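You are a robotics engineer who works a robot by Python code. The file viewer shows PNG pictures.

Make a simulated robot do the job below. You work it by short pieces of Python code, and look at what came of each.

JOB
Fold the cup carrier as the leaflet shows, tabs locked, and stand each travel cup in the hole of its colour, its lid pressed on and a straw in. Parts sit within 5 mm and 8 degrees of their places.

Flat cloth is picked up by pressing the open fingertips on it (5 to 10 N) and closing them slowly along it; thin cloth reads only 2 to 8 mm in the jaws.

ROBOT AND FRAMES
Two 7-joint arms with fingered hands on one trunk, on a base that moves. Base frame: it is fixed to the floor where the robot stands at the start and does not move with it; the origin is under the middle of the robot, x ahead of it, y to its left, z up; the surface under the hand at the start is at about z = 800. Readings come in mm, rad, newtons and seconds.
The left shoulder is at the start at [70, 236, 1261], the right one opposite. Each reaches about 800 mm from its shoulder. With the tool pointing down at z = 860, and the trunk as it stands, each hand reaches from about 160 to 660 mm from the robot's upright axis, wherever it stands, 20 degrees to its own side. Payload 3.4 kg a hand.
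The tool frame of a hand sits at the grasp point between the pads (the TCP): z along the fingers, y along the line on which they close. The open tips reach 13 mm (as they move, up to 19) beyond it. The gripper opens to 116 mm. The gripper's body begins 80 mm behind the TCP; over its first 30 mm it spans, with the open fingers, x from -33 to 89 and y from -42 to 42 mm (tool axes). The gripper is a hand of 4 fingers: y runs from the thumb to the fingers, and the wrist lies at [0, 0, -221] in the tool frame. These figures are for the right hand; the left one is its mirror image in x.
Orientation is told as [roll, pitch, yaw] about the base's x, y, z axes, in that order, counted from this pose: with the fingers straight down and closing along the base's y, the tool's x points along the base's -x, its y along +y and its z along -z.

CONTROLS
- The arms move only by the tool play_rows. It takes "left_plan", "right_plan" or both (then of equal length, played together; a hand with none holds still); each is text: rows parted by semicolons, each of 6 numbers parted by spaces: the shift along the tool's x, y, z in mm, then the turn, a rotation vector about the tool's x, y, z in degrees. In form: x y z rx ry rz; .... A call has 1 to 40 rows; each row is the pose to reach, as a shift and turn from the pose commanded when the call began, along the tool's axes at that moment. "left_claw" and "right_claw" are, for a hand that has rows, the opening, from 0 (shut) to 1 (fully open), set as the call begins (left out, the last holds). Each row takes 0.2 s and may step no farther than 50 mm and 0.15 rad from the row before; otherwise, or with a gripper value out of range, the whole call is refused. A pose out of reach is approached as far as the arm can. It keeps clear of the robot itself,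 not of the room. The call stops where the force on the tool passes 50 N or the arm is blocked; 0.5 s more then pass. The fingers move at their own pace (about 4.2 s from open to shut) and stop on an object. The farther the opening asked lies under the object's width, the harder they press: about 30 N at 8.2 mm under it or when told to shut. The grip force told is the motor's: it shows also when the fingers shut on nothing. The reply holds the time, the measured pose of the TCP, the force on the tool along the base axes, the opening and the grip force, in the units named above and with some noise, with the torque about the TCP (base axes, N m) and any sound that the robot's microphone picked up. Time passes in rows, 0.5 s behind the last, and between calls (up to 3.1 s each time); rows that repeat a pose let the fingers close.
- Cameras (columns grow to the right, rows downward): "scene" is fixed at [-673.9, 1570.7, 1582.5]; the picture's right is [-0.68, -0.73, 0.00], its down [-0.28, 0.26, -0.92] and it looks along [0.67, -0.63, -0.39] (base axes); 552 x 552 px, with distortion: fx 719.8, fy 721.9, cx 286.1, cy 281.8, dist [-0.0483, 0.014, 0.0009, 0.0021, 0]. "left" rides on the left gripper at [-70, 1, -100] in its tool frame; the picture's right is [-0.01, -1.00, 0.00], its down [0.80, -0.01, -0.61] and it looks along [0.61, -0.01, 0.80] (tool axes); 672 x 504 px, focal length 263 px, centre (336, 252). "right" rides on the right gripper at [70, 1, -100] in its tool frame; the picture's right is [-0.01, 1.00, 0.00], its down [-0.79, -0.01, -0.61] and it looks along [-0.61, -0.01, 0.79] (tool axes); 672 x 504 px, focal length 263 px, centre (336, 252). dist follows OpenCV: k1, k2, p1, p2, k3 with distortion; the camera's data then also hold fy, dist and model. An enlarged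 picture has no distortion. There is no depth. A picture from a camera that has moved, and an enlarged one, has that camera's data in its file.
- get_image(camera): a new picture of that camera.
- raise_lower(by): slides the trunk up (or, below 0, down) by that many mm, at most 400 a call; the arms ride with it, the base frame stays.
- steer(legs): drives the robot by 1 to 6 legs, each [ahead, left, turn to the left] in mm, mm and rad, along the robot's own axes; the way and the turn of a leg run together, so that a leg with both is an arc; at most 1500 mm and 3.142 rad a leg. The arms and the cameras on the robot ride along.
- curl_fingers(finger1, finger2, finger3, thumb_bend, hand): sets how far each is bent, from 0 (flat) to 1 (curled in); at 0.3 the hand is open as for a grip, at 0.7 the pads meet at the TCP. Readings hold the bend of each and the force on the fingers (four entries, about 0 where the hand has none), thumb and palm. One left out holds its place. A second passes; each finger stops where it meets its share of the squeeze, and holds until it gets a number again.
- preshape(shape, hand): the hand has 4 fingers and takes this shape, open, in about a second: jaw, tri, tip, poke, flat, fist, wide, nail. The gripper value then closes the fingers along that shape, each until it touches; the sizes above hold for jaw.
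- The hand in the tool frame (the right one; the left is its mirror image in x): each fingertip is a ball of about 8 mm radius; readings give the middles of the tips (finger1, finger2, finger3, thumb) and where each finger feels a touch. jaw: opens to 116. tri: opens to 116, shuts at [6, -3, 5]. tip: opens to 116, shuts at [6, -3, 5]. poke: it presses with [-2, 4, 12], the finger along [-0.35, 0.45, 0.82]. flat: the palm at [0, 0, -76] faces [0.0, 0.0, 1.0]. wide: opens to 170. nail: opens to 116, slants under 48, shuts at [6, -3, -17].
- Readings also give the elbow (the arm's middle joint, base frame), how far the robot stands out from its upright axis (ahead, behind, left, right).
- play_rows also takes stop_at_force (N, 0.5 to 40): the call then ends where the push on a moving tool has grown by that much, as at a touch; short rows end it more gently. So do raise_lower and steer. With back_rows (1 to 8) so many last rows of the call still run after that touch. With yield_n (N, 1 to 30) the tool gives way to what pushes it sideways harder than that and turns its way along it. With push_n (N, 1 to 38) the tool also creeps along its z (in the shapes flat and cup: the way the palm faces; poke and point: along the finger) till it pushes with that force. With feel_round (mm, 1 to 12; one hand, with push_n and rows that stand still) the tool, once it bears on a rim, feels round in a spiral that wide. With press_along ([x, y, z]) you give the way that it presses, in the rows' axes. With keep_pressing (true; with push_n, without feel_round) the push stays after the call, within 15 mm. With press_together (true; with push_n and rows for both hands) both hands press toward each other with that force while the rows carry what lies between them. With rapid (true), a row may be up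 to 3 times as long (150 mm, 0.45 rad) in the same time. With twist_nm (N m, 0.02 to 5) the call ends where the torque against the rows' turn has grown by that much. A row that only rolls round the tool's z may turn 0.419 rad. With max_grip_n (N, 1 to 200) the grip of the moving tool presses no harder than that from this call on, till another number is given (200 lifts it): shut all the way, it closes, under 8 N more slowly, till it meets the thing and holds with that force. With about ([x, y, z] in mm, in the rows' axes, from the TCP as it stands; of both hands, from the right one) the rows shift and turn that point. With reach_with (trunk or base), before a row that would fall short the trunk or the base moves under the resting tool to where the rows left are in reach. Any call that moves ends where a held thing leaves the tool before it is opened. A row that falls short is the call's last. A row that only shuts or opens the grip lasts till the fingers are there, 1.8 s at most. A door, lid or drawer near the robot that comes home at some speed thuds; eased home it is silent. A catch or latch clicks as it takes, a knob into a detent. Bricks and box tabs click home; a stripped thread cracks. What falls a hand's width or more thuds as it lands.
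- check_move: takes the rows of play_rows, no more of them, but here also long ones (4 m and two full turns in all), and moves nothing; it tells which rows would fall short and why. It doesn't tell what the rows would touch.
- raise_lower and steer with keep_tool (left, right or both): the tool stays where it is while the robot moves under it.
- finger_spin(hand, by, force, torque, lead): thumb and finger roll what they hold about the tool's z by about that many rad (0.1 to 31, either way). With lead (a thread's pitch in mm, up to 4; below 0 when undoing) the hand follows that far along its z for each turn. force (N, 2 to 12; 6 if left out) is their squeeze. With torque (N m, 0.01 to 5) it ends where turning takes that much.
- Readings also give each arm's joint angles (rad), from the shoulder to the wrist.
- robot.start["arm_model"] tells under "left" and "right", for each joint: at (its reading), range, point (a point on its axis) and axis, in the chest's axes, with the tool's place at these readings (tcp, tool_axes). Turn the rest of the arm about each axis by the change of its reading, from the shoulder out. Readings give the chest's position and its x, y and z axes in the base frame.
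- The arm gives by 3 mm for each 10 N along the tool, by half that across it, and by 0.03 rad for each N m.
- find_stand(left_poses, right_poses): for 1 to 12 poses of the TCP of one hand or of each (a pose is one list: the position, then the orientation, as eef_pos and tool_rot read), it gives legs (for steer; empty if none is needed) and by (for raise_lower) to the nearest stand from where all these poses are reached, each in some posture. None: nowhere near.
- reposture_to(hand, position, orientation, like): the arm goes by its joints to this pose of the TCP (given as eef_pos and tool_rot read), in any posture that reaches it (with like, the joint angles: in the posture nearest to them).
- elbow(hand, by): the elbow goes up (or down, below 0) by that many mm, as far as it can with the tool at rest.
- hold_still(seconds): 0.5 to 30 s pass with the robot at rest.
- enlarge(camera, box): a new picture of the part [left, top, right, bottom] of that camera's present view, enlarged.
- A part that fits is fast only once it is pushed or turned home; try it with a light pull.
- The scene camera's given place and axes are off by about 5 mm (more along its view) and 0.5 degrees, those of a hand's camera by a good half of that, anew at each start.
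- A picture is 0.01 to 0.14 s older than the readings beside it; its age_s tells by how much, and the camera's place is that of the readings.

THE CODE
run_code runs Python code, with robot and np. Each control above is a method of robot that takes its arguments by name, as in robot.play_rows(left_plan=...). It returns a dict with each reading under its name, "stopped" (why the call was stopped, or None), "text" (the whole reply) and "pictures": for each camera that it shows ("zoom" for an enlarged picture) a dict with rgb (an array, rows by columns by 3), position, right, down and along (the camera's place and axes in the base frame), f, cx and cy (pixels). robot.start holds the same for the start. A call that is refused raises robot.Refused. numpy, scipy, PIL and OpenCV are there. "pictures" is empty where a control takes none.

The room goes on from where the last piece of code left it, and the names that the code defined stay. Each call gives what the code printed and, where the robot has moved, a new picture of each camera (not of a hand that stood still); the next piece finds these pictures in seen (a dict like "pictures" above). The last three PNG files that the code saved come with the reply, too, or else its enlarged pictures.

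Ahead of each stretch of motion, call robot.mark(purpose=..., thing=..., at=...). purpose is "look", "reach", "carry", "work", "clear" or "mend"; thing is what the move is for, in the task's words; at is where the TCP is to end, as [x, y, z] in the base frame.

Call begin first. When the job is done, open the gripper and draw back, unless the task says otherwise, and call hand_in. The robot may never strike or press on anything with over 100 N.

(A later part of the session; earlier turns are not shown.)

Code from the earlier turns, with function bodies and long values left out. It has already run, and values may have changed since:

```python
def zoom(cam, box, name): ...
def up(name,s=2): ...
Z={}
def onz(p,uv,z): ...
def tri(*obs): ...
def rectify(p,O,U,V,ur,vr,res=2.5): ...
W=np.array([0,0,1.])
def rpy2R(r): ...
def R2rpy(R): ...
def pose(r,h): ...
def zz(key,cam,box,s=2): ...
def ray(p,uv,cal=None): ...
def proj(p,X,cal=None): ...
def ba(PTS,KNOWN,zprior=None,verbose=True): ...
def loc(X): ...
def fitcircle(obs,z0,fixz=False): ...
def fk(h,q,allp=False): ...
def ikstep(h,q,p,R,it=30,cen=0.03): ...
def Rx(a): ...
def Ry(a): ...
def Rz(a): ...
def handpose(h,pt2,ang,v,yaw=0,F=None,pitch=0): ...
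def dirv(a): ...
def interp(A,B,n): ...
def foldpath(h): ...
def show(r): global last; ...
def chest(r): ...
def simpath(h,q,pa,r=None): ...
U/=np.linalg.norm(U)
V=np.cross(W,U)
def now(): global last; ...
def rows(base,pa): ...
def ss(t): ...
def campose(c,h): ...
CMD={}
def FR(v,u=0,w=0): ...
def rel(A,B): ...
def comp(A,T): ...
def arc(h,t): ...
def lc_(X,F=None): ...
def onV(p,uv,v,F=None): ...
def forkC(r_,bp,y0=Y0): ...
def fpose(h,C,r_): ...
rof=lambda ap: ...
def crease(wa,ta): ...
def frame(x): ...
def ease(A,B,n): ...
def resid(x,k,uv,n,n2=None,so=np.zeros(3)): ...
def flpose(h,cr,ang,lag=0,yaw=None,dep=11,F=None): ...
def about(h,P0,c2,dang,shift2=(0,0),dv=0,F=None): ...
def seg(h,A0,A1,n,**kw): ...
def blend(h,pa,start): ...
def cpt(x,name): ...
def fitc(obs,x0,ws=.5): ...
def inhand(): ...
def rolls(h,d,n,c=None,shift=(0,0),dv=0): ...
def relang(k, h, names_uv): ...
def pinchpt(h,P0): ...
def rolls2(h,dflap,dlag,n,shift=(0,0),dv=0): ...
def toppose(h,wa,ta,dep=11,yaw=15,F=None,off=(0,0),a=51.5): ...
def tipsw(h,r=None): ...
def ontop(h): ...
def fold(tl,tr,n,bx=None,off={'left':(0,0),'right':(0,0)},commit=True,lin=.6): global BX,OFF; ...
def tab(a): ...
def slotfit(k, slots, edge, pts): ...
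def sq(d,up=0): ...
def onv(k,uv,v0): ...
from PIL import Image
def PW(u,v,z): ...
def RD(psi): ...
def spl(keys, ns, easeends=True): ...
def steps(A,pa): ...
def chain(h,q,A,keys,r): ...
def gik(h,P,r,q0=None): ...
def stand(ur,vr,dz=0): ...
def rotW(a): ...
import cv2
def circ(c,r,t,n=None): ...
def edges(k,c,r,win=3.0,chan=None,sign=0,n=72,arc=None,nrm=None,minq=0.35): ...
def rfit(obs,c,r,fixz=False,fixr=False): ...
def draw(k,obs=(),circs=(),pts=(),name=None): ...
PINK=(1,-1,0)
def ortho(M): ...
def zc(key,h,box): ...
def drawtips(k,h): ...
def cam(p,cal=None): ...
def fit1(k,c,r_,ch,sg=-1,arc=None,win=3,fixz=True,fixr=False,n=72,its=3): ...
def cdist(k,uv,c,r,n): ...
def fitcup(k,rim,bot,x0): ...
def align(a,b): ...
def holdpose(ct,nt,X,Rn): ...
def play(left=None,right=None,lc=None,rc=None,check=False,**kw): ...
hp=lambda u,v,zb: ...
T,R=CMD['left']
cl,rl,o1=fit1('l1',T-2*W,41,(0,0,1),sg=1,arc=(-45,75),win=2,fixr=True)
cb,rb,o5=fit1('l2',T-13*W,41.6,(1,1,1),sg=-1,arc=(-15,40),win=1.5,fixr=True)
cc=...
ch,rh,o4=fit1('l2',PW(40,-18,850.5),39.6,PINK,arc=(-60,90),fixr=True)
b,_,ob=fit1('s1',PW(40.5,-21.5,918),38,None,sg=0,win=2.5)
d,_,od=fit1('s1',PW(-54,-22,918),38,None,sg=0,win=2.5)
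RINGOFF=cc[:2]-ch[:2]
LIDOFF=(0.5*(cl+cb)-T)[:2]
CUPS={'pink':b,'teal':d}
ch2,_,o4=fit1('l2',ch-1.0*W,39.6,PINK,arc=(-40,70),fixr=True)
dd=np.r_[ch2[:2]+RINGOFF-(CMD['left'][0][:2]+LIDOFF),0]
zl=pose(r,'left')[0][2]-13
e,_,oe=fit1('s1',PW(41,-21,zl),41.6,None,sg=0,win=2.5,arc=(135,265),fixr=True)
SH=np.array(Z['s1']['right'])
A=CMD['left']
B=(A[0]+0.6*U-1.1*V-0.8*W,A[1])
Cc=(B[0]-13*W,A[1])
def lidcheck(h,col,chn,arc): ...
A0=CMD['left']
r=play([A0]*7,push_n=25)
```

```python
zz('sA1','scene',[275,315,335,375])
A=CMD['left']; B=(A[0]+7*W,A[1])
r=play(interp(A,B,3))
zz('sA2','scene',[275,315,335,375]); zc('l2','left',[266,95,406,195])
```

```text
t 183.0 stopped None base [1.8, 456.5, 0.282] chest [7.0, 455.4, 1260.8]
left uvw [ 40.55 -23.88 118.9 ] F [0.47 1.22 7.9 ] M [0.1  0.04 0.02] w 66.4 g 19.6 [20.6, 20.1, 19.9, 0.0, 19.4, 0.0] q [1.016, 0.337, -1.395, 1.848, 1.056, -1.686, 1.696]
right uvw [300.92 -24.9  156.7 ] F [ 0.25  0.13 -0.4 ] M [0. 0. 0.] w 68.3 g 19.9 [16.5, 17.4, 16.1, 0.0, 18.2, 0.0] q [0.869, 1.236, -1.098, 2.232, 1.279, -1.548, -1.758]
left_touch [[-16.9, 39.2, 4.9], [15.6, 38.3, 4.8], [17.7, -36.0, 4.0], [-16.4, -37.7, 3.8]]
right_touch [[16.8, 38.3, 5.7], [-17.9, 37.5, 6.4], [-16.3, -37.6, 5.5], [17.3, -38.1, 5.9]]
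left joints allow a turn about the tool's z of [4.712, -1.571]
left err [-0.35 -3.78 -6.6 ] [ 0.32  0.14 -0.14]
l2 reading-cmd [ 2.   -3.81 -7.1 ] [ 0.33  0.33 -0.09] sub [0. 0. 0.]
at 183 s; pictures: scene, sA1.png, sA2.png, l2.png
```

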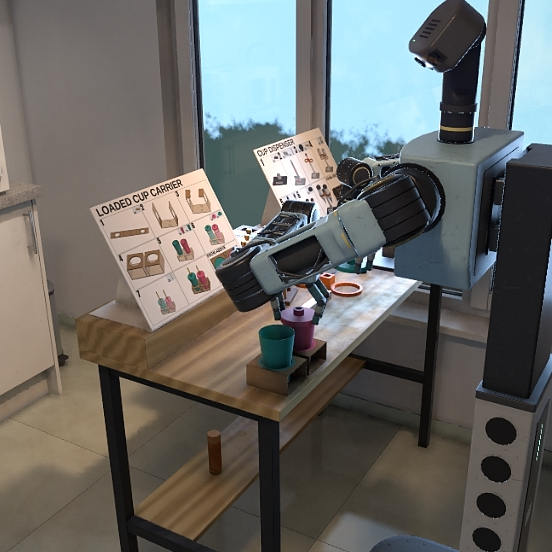

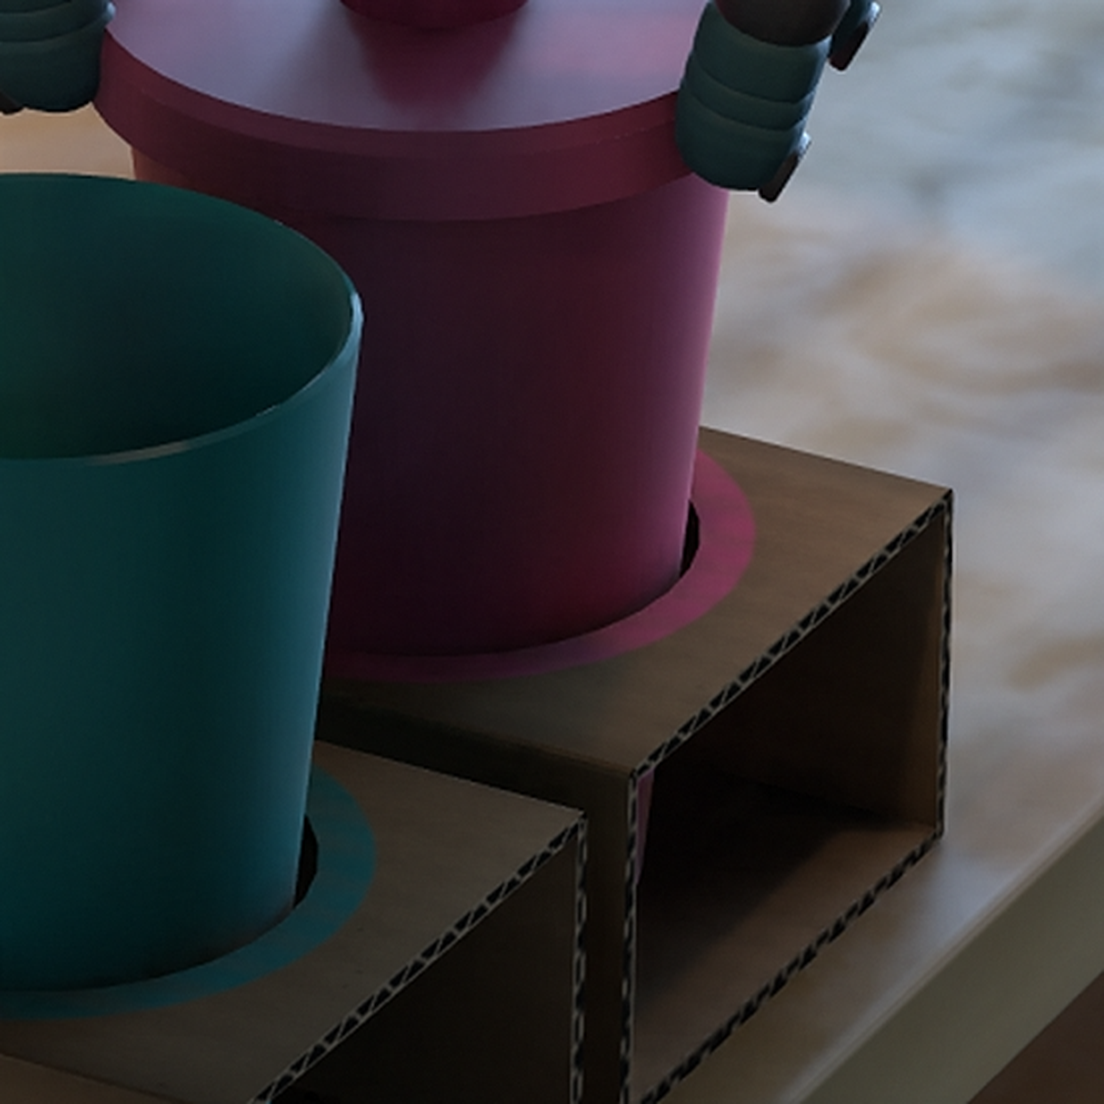

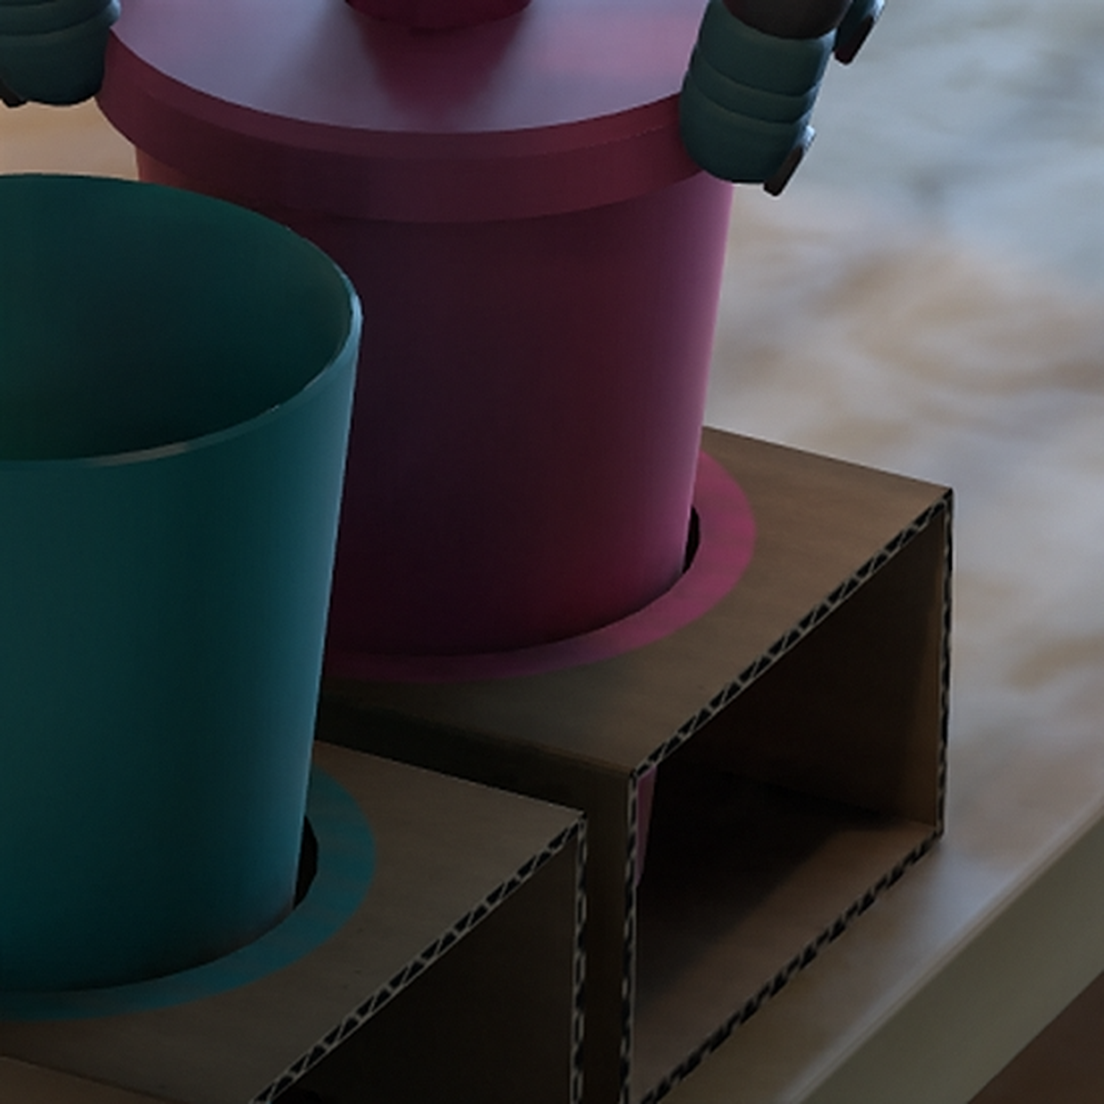

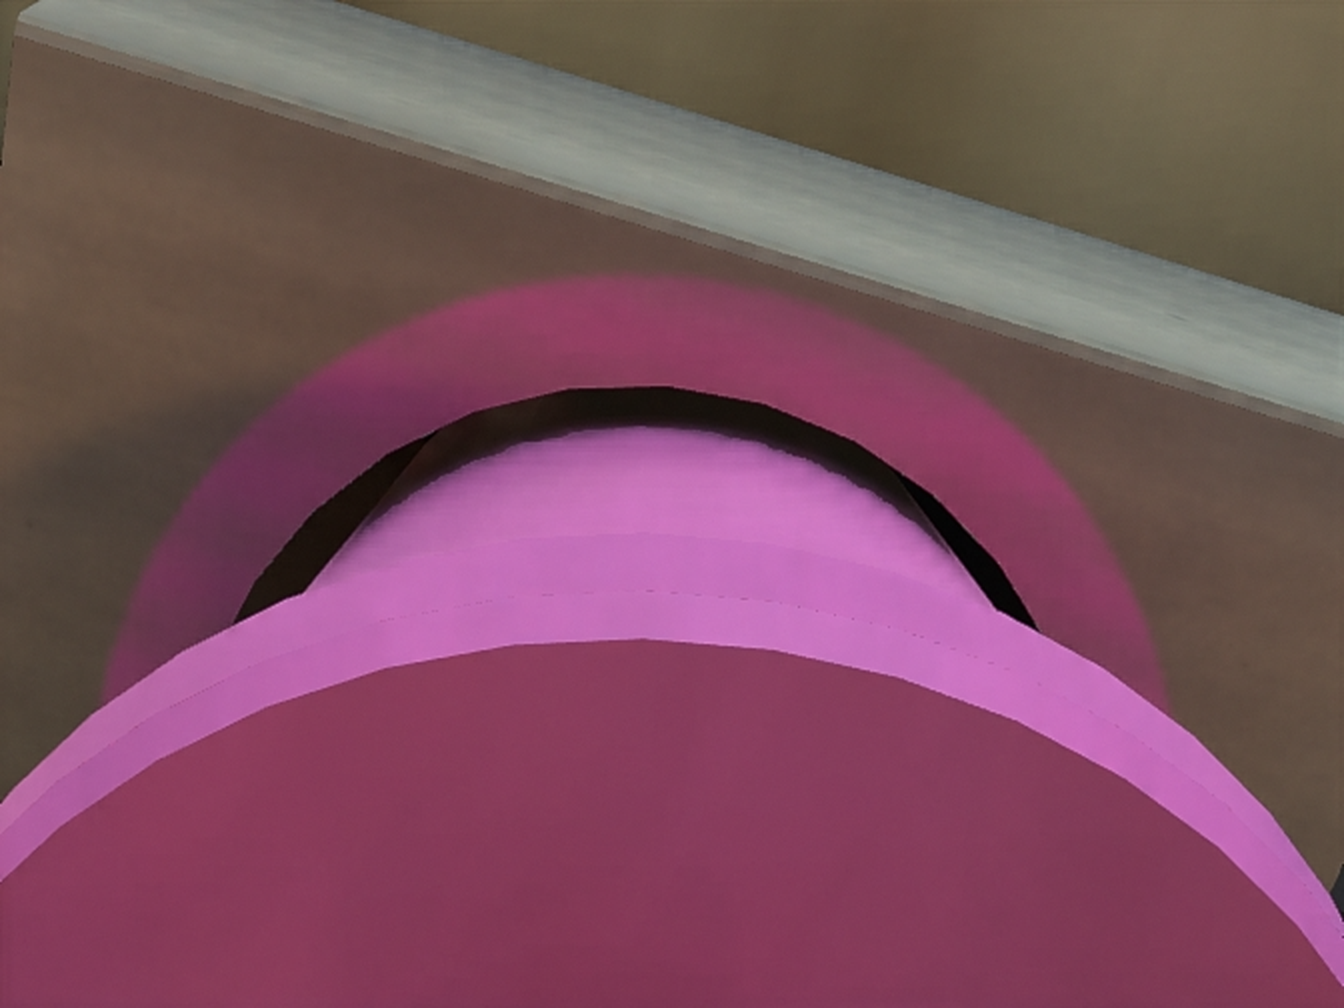

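```python
CMD['left']=(np.r_[CMD['left'][0][:2],919.7],CMD['left'][1])
A=CMD['left']; B=(A[0]+8.5*W+0.8*V,A[1])
r=play(interp(A,B,2))
zz('sA3','scene',[275,315,335,375]); zc('l2','left',[266,95,406,195])
a=[np.clip(np.array(Image.open(k+'.png'))[700:1000,560:760].astype(float)*3,0,255).astype(np.uint8) for k in ('sA2','sA3')]
Image.fromarray(np.hstack(a)).resize((1200,900)).save('cmp.png')
```

```text
t 184.1 stopped None base [1.8, 456.5, 0.282] chest [7.5, 455.4, 1260.9]
left uvw [ 39.75 -23.75 123.8 ] F [-0.17  0.47 -0.7 ] M [-0.02 -0.   -0.01] w 66.5 g 19.8 [19.8, 19.1, 19.1, 0.0, 19.2, 0.0] q [1.021, 0.34, -1.384, 1.855, 1.066, -1.698, 1.696]
right uvw [301.04 -24.83 156.6 ] F [ 0.28  0.23 -1.  ] M [ 0.03 -0.03  0.03] w 68.3 g 19.6 [16.6, 17.2, 16.2, 0.0, 18.1, 0.1] q [0.869, 1.237, -1.098, 2.234, 1.279, -1.548, -1.758]
left_touch [[-17.2, 38.7, 5.1], [16.1, 38.0, 5.9], [16.8, -36.3, 5.4], [-17.2, -37.0, 4.8]]
right_touch [[16.2, 37.8, 6.3], [-17.9, 37.9, 6.3], [-16.0, -38.4, 4.9], [18.4, -38.1, 5.8]]
left joints allow a turn about the tool's z of [4.712, -1.571]
left err [-1.15 -4.45 -1.7 ] [0.12 0.21 0.03]
l2 reading-cmd [-1.07 -2.65 -1.6 ] [ 0.12  0.27 -0.19] sub [ 0. -0. -0.]
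at 184 s; pictures: scene, left, sA3.png, l2.png, cmp.png
```

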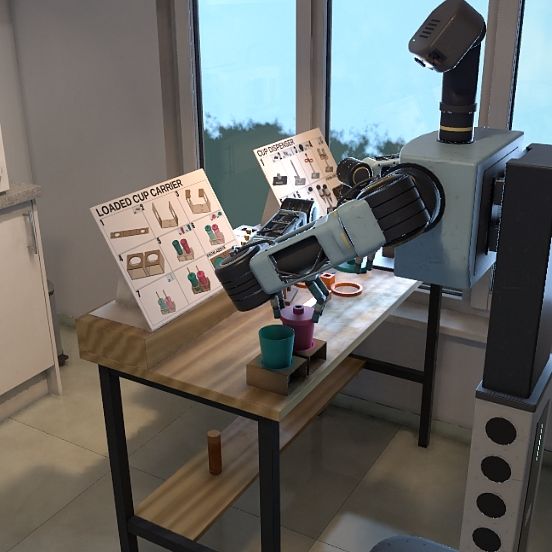

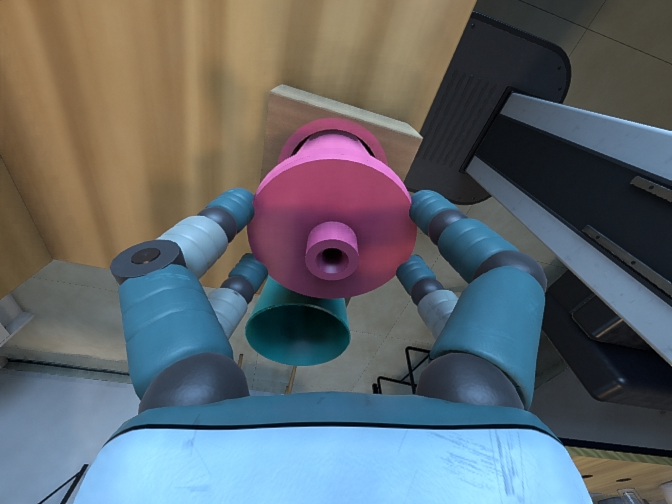

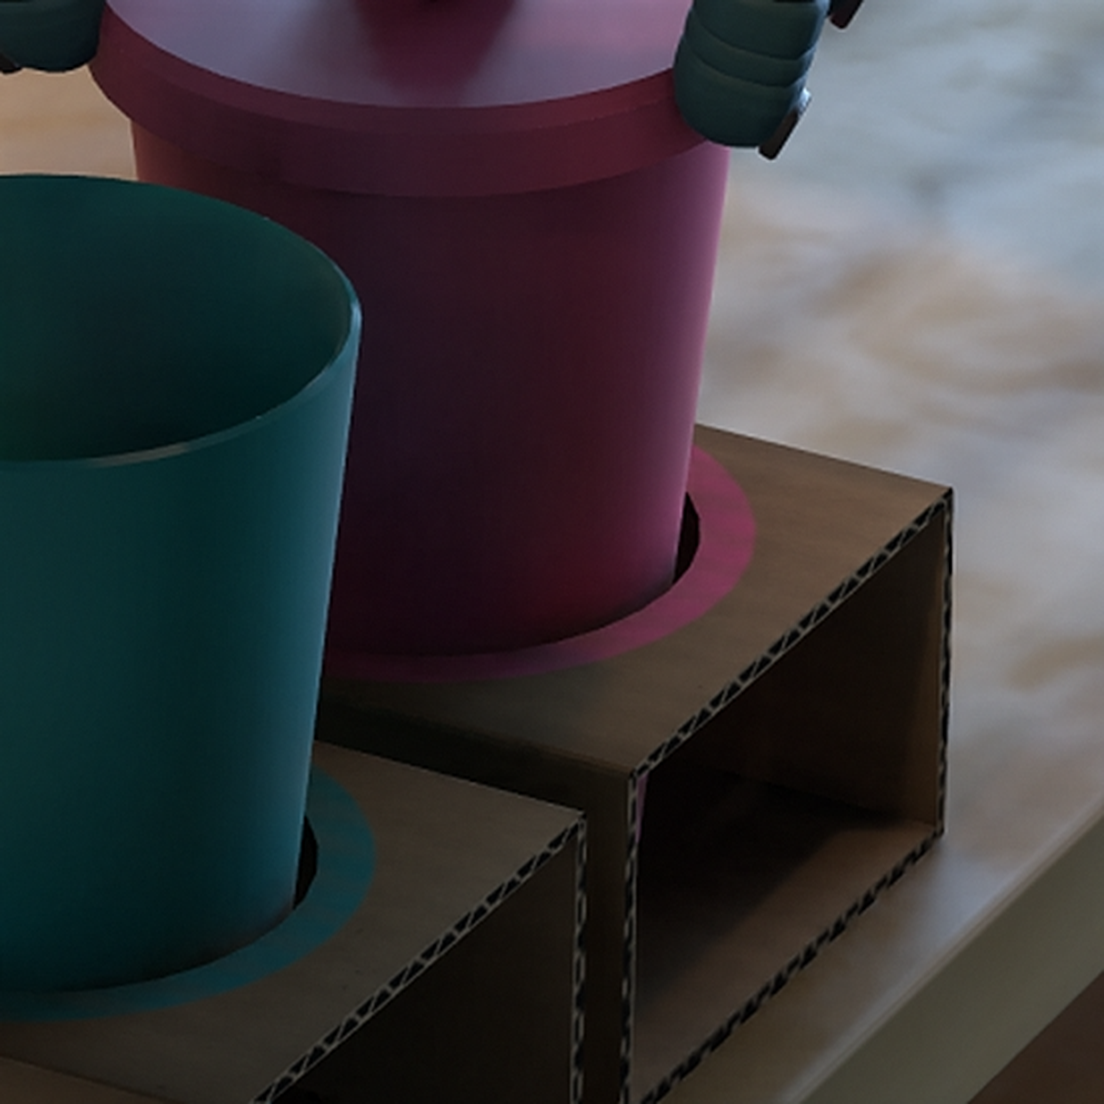

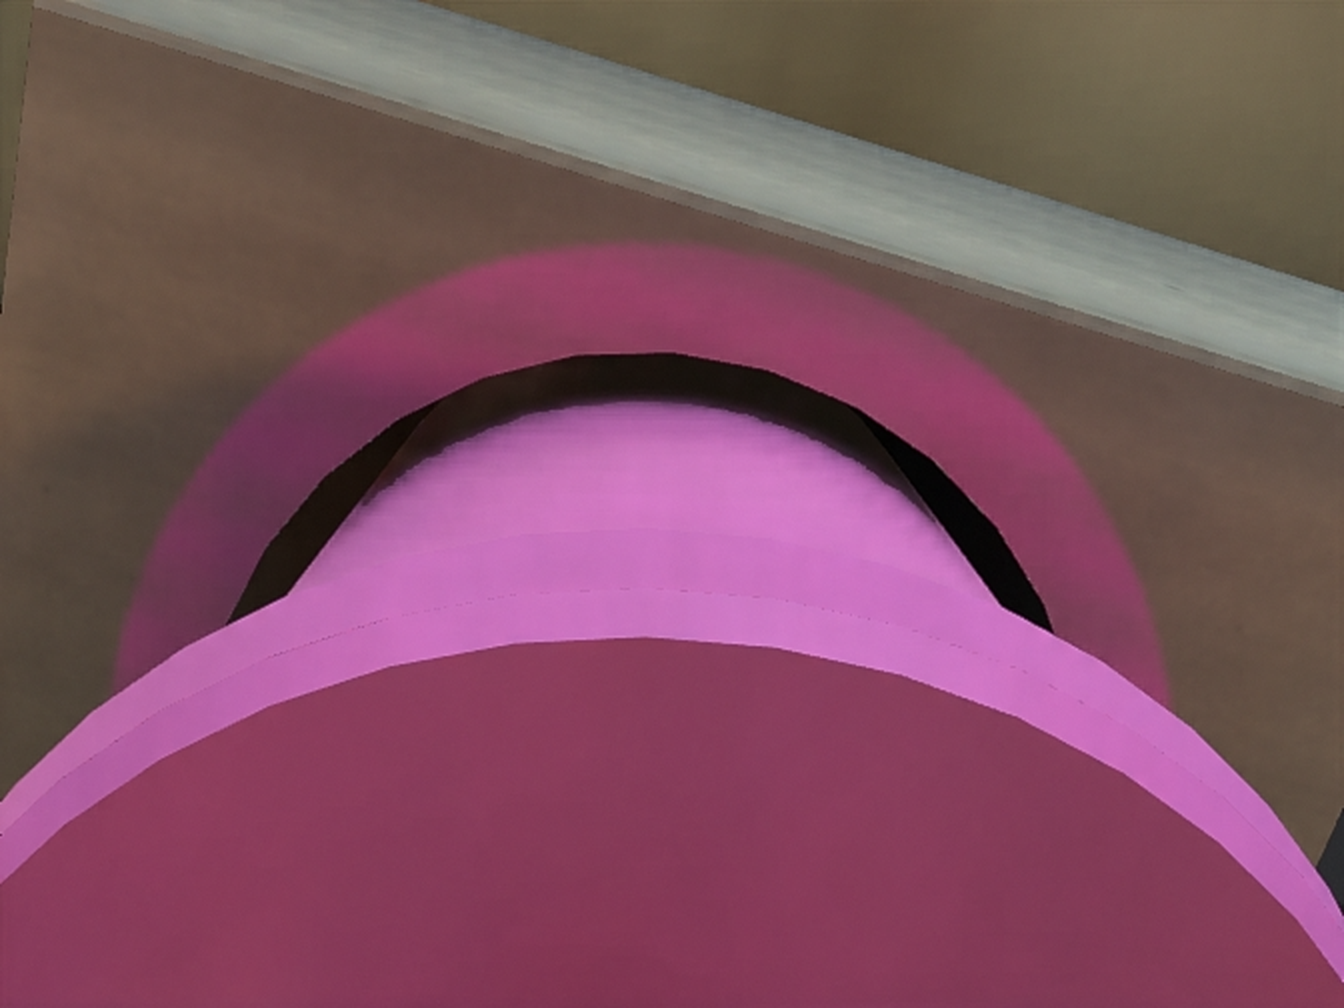

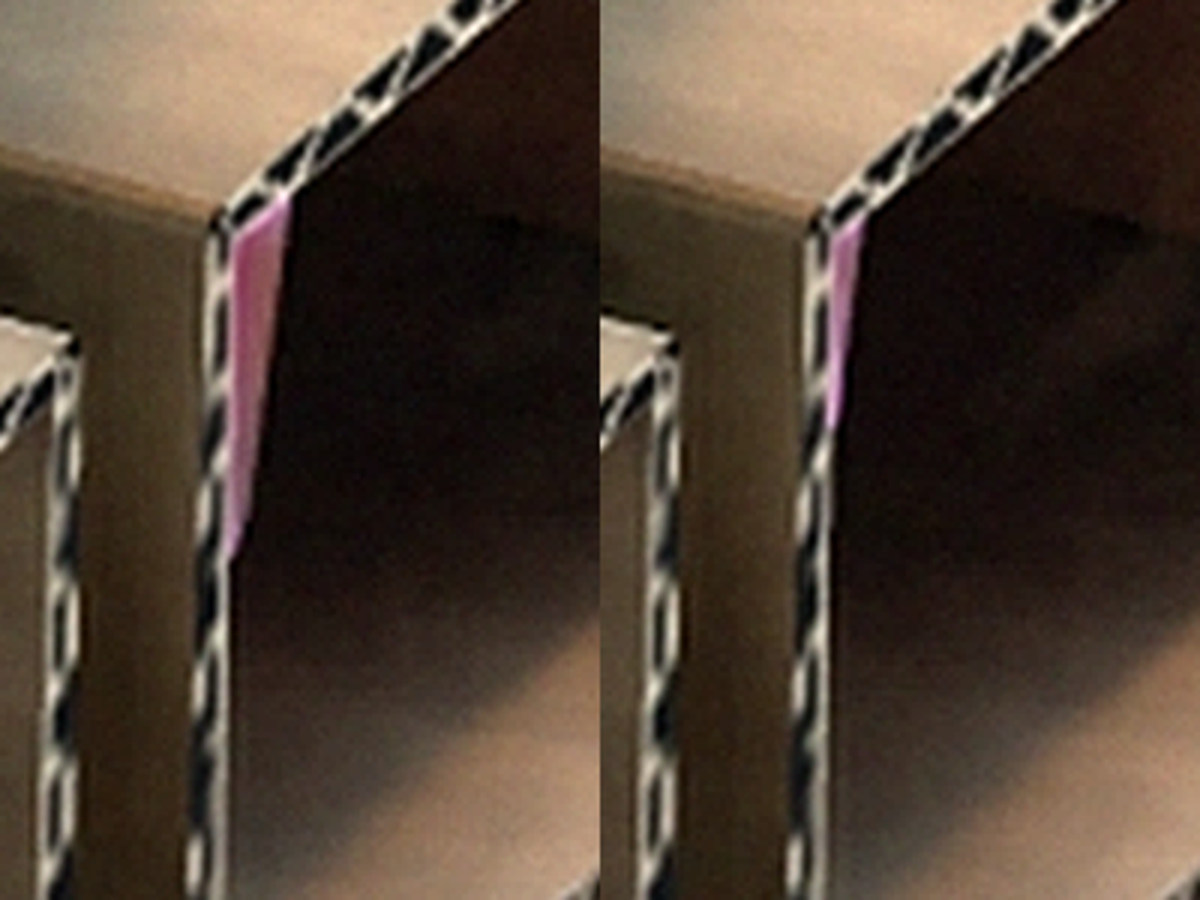

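```python
A=CMD['left']; B=(A[0]-6*W-0.3*V,A[1])
r=play(interp(A,B,3),stop_at_force=3)
robot.mark(purpose='clear',thing='pink lid',at=[float(x) for x in PW(-330,-150,950)])
r=play([CMD['left']],lc=84)
zz('s1','scene',[240,270,340,400])
Cp,Cr=chest(last); seen['scene']['cam']='scene'
for tgt in ((-330,-130,930),(-300,-200,900),(-250,-100,1000),(-220,-20,1040)):
    Q,E=simpath('left',last['left_joint angles'],interp(CMD['left'],(PW(*tgt),RD(-60)),12)); pt=Cp+fk('left',Q[-1],True)[3]@Cr.T
    print(tgt,Q[-1],E.max().round(4),'elbow',loc(pt[3]),proj(seen['scene'],pt[3]),'wrist',proj(seen['scene'],pt[5]),'tcp',proj(seen['scene'],PW(*tgt)))
```

```text
t 184.8 stopped stopped in row 2 (right hand): the held thing left the tool; the commanded pose is now the measured one base [1.8, 456.5, 0.282] chest [7.3, 455.6, 1260.9]
left uvw [ 41.09 -22.06 123.4 ] F [-0.78 -0.18 -1.7 ] M [-0.03  0.02  0.01] w 66.5 g 19.7 [19.8, 19.2, 19.2, 0.0, 19.3, 0.0] q [1.018, 0.339, -1.388, 1.852, 1.063, -1.695, 1.696]
right uvw [301.04 -24.83 156.5 ] F [ 0.33 -0.31 -0.6 ] M [-0.01  0.02  0.02] w 22.1 g 0.1 [0.0, 0.0, 0.1, 0.1, 0.1, 0.1] q [0.869, 1.236, -1.098, 2.234, 1.278, -1.548, -1.758]
left_touch [[-16.6, 39.8, 5.0], [16.2, 38.1, 5.2], [17.6, -36.1, 5.0], [-16.9, -36.7, 4.6]]
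left joints allow a turn about the tool's z of [4.712, -1.571]
heard thud
stopped in row 2 (right hand) the held thing left the tool; the commanded pose is now the measured one
left err [ 0.19 -2.46  3.9 ] [-0.    0.24 -0.14]
t 186.4 stopped None base [1.8, 456.5, 0.282] chest [7.2, 455.6, 1260.9]
left uvw [ 40.99 -22.03 123.2 ] F [-0.48  0.14  0.1 ] M [-0.01  0.    0.01] w 83.7 g 0.0 [0.1, 0.1, 0.1, 0.0, 0.0, 0.0] q [1.018, 0.339, -1.388, 1.852, 1.061, -1.693, 1.696]
right uvw [300.95 -24.81 156.4 ] F [ 0.66  1.16 -0.3 ] M [ 0.01  0.02 -0.01] w 0.3 g 3.1 [0.0, 0.1, 0.0, 0.0, 0.0, 0.1] q [0.869, 1.236, -1.098, 2.234, 1.278, -1.548, -1.758]
left_mean force [-0.16, 0.22, -0.51]
right_mean force [0.1, 0.1, -0.04]
left joints allow a turn about the tool's z of [4.712, -1.571]
heard thud, thud
left err [-0.1   0.03 -0.2 ] [0. 0. 0.]
(-330, -130, 930) [ 0.6   1.91 -1.18  2.41  1.34 -1.    1.16] 0.0 elbow [-456.85 -348.49  519.43] [335.08 219.23] wrist [245.05 281.58] tcp [248.34 401.74]
(-300, -200, 900) [ 0.47  1.98 -1.36  2.51  0.98 -0.83  1.42] 0.1308 elbow [-452.12 -353.11  535.76] [340.53 205.85] wrist [282.63 308.05] tcp [292.71 419.56]
(-250, -100, 1000) [ 0.78  1.66 -0.97  2.51  1.45 -1.41  1.41] 0.0034 elbow [-464.32 -310.36  471.72] [304.44 252.68] wrist [254.52 223.52] tcp [257.64 342.53]
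(-220, -20, 1040) [ 0.98  1.26 -0.94  2.24  1.48 -1.72  1.45] 0.0 elbow [-442.76 -223.57  414.74] [256.16 276.59] wrist [224.77 189.79] tcp [229.11 306.88]
at 186 s; pictures: scene, right, left, s1.png
```

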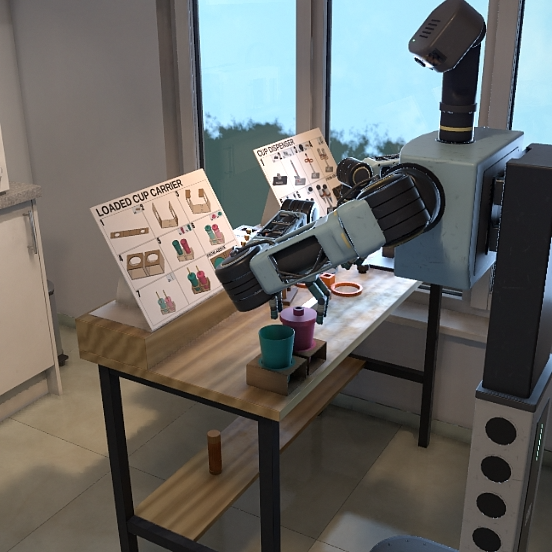

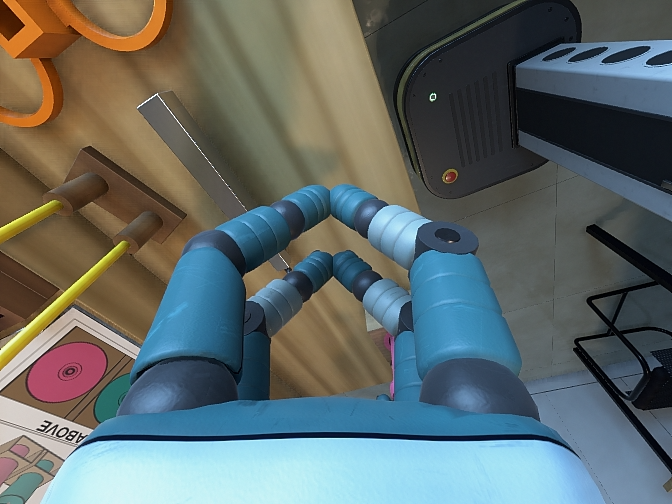

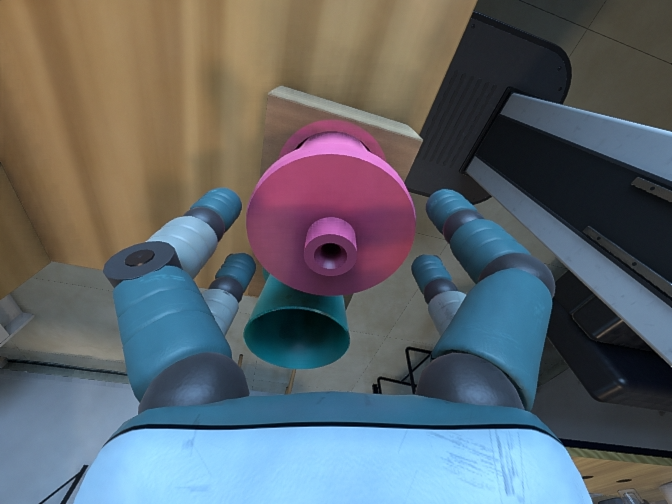

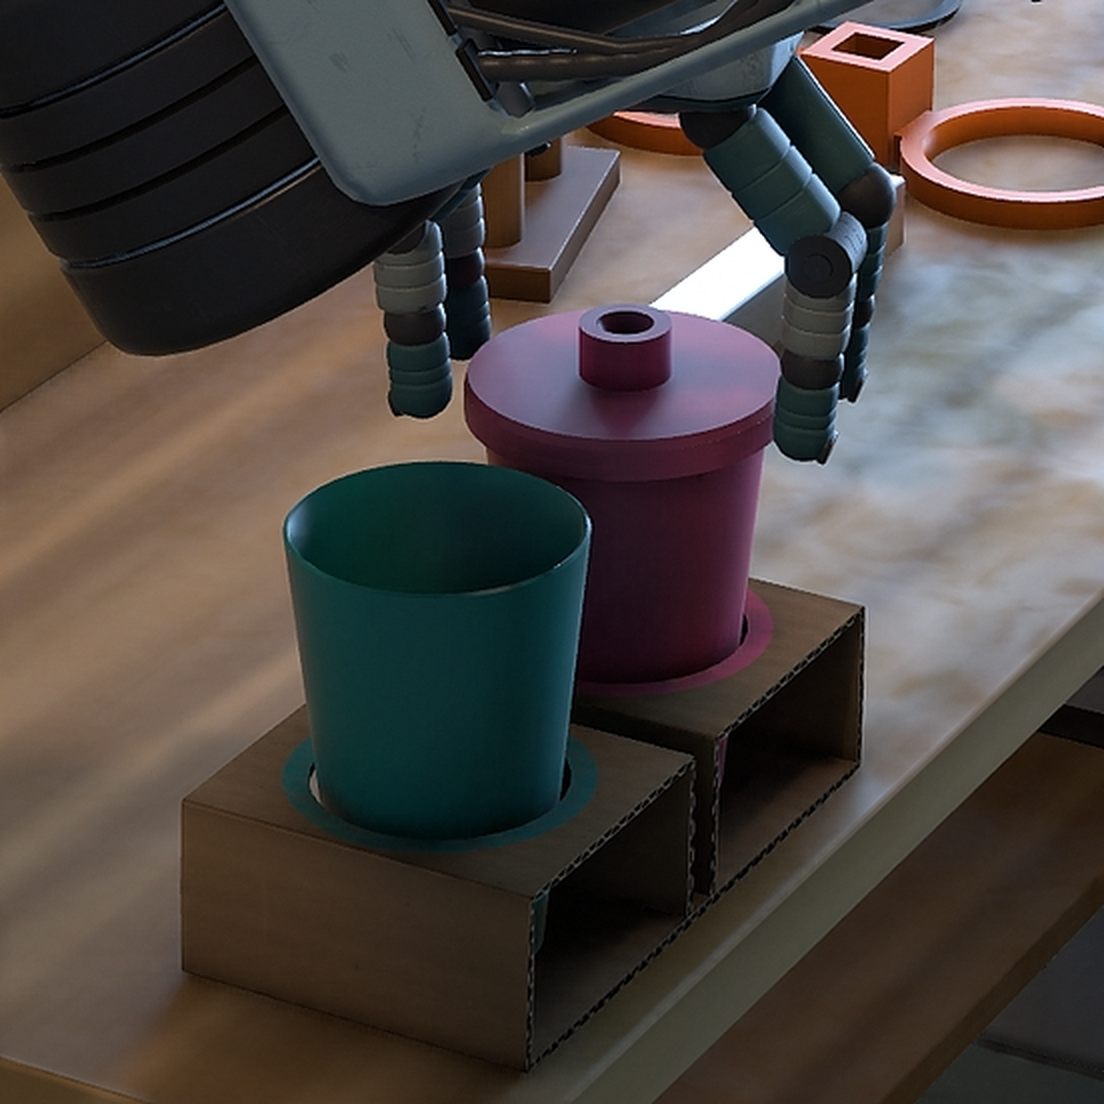

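```python
zz('s1','scene',[130,330,552,552]); zc('r1','right',[0,0,672,504]); zc('l1','left',[0,0,672,504])
```

```text
r1 reading-cmd [ 1.78 -0.57 -2.7 ] [-0.12 -0.   -0.19] sub [ 0. -0. -0.]
l1 reading-cmd [-0.59 -1.53  0.08] [ 0.1   0.12 -0.08] sub [ 0.  0. -0.]
at 186 s; pictures: s1.png, r1.png, l1.png
```

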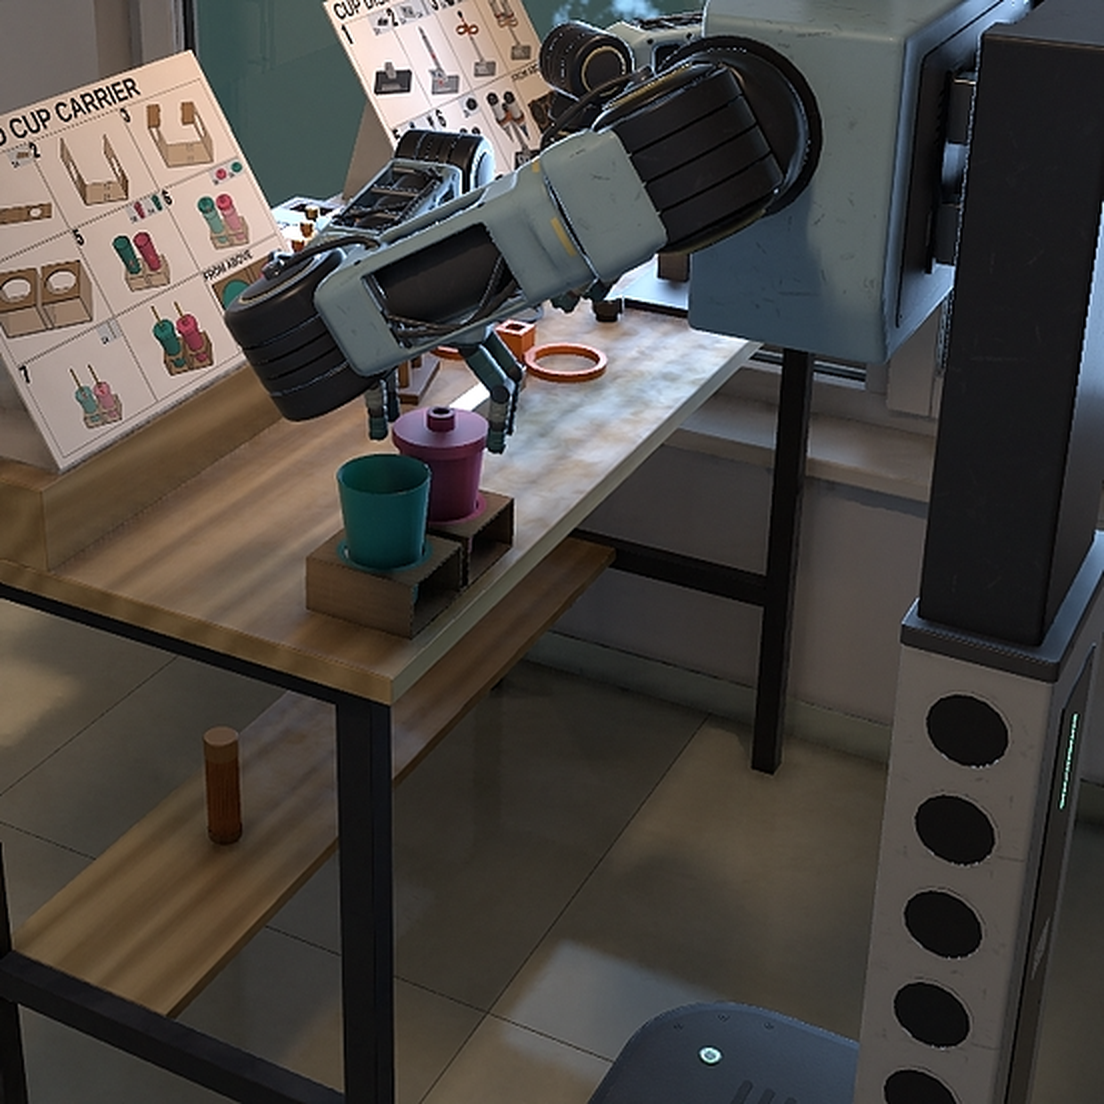

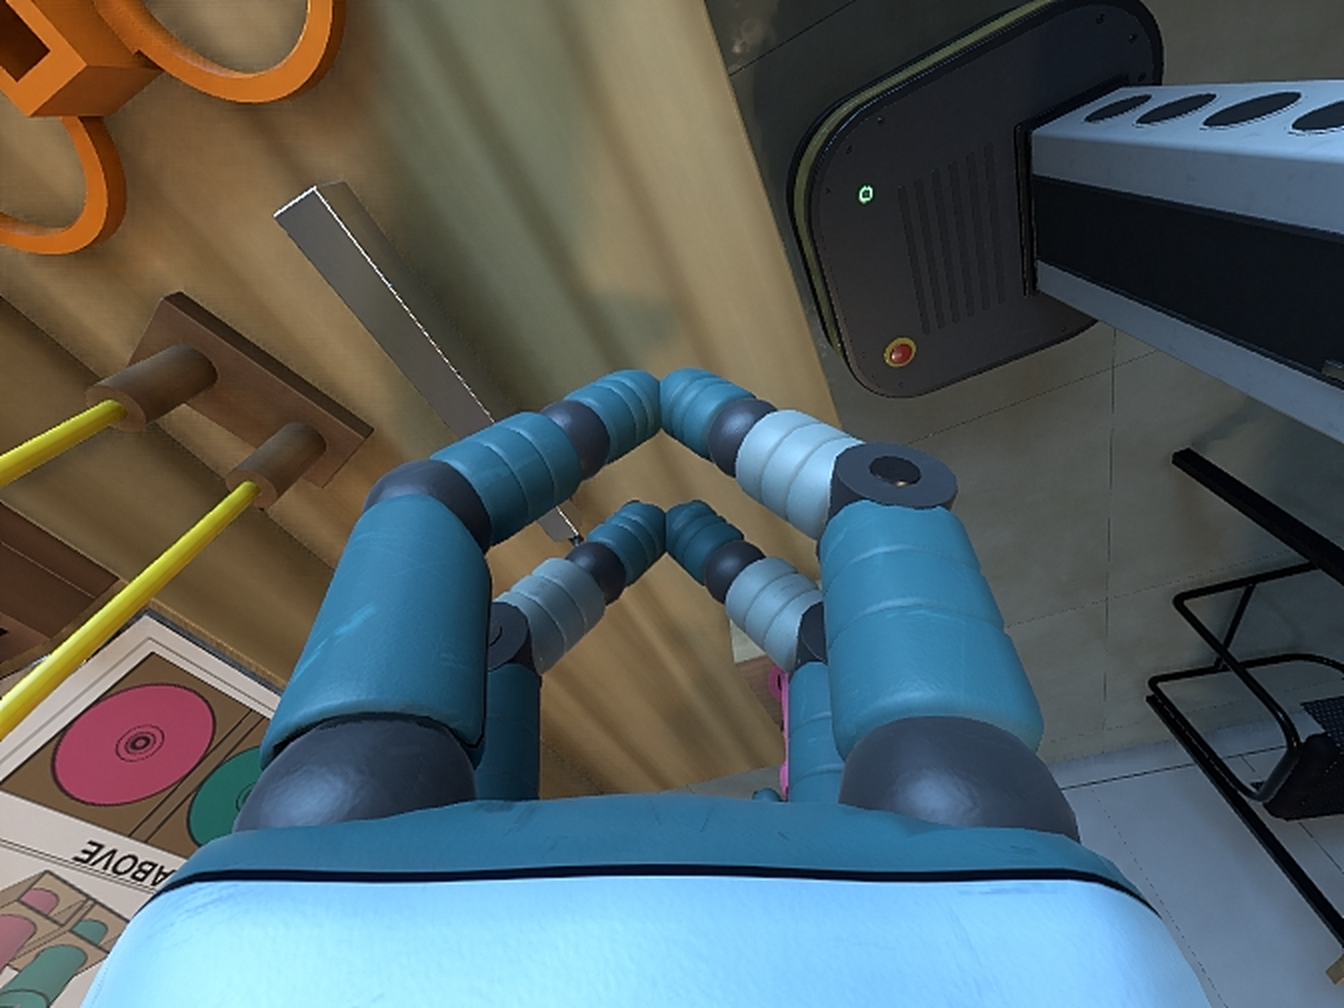

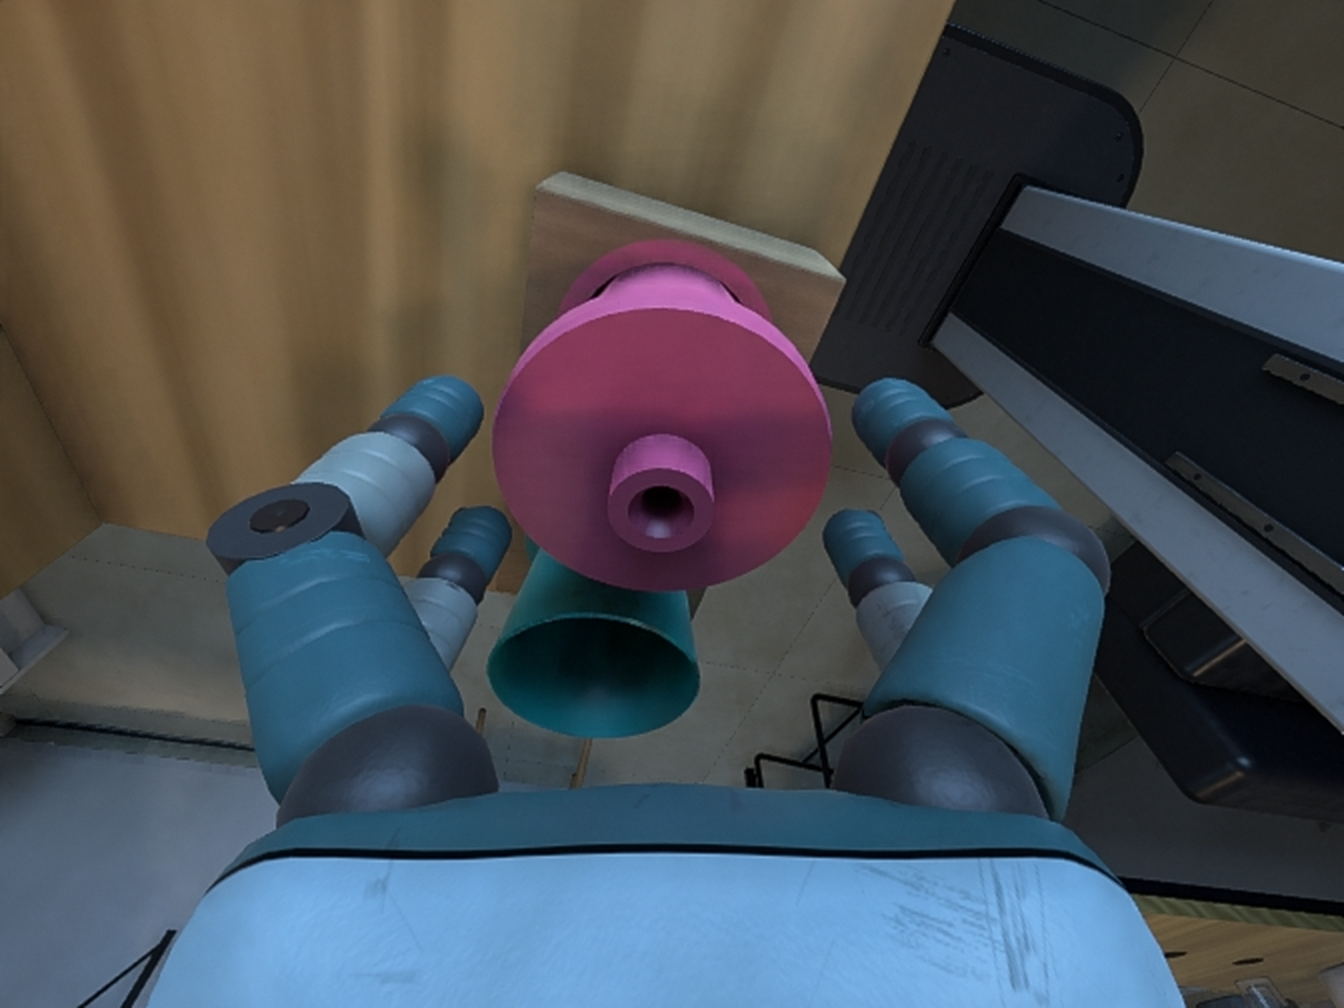

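```python
def tealblobs(rgb,amin=6):
    hsv=cv2.cvtColor(rgb,cv2.COLOR_RGB2HSV); m=((hsv[...,0]>78)&(hsv[...,0]<97)&(hsv[...,1]>150)&(hsv[...,2]>22)).astype(np.uint8)
    n,lab,st,ce=cv2.connectedComponentsWithStats(m); return [(ce[i].round().tolist(),int(st[i,4])) for i in range(1,n) if st[i,4]>=amin]
for c_ in ('scene','left','right'): print(c_,tealblobs(robot.get_image(camera=c_)['pictures'][c_]['rgb'],3))
def bright(k,g=0.6):
    im=np.array(Image.open(k+'.png')).astype(float)/255; Image.fromarray((im**g*255).astype(np.uint8)).save(k+'.png')
zz('s1','scene',[276,276,552,552]); bright('s1'); zz('s2','scene',[0,276,276,552]); bright('s2'); zz('s3','scene',[230,150,430,350]); bright('s3')
```

```text
scene [([190.0, 276.0], 3), ([277.0, 346.0], 1114), ([291.0, 361.0], 5)]
left [([267.0, 274.0], 3), ([293.0, 326.0], 4471), ([304.0, 309.0], 5), ([313.0, 357.0], 4), ([284.0, 361.0], 4)]
right [([112.0, 398.0], 806), ([122.0, 398.0], 8)]
at 186 s; pictures: s1.png, s2.png, s3.png
```

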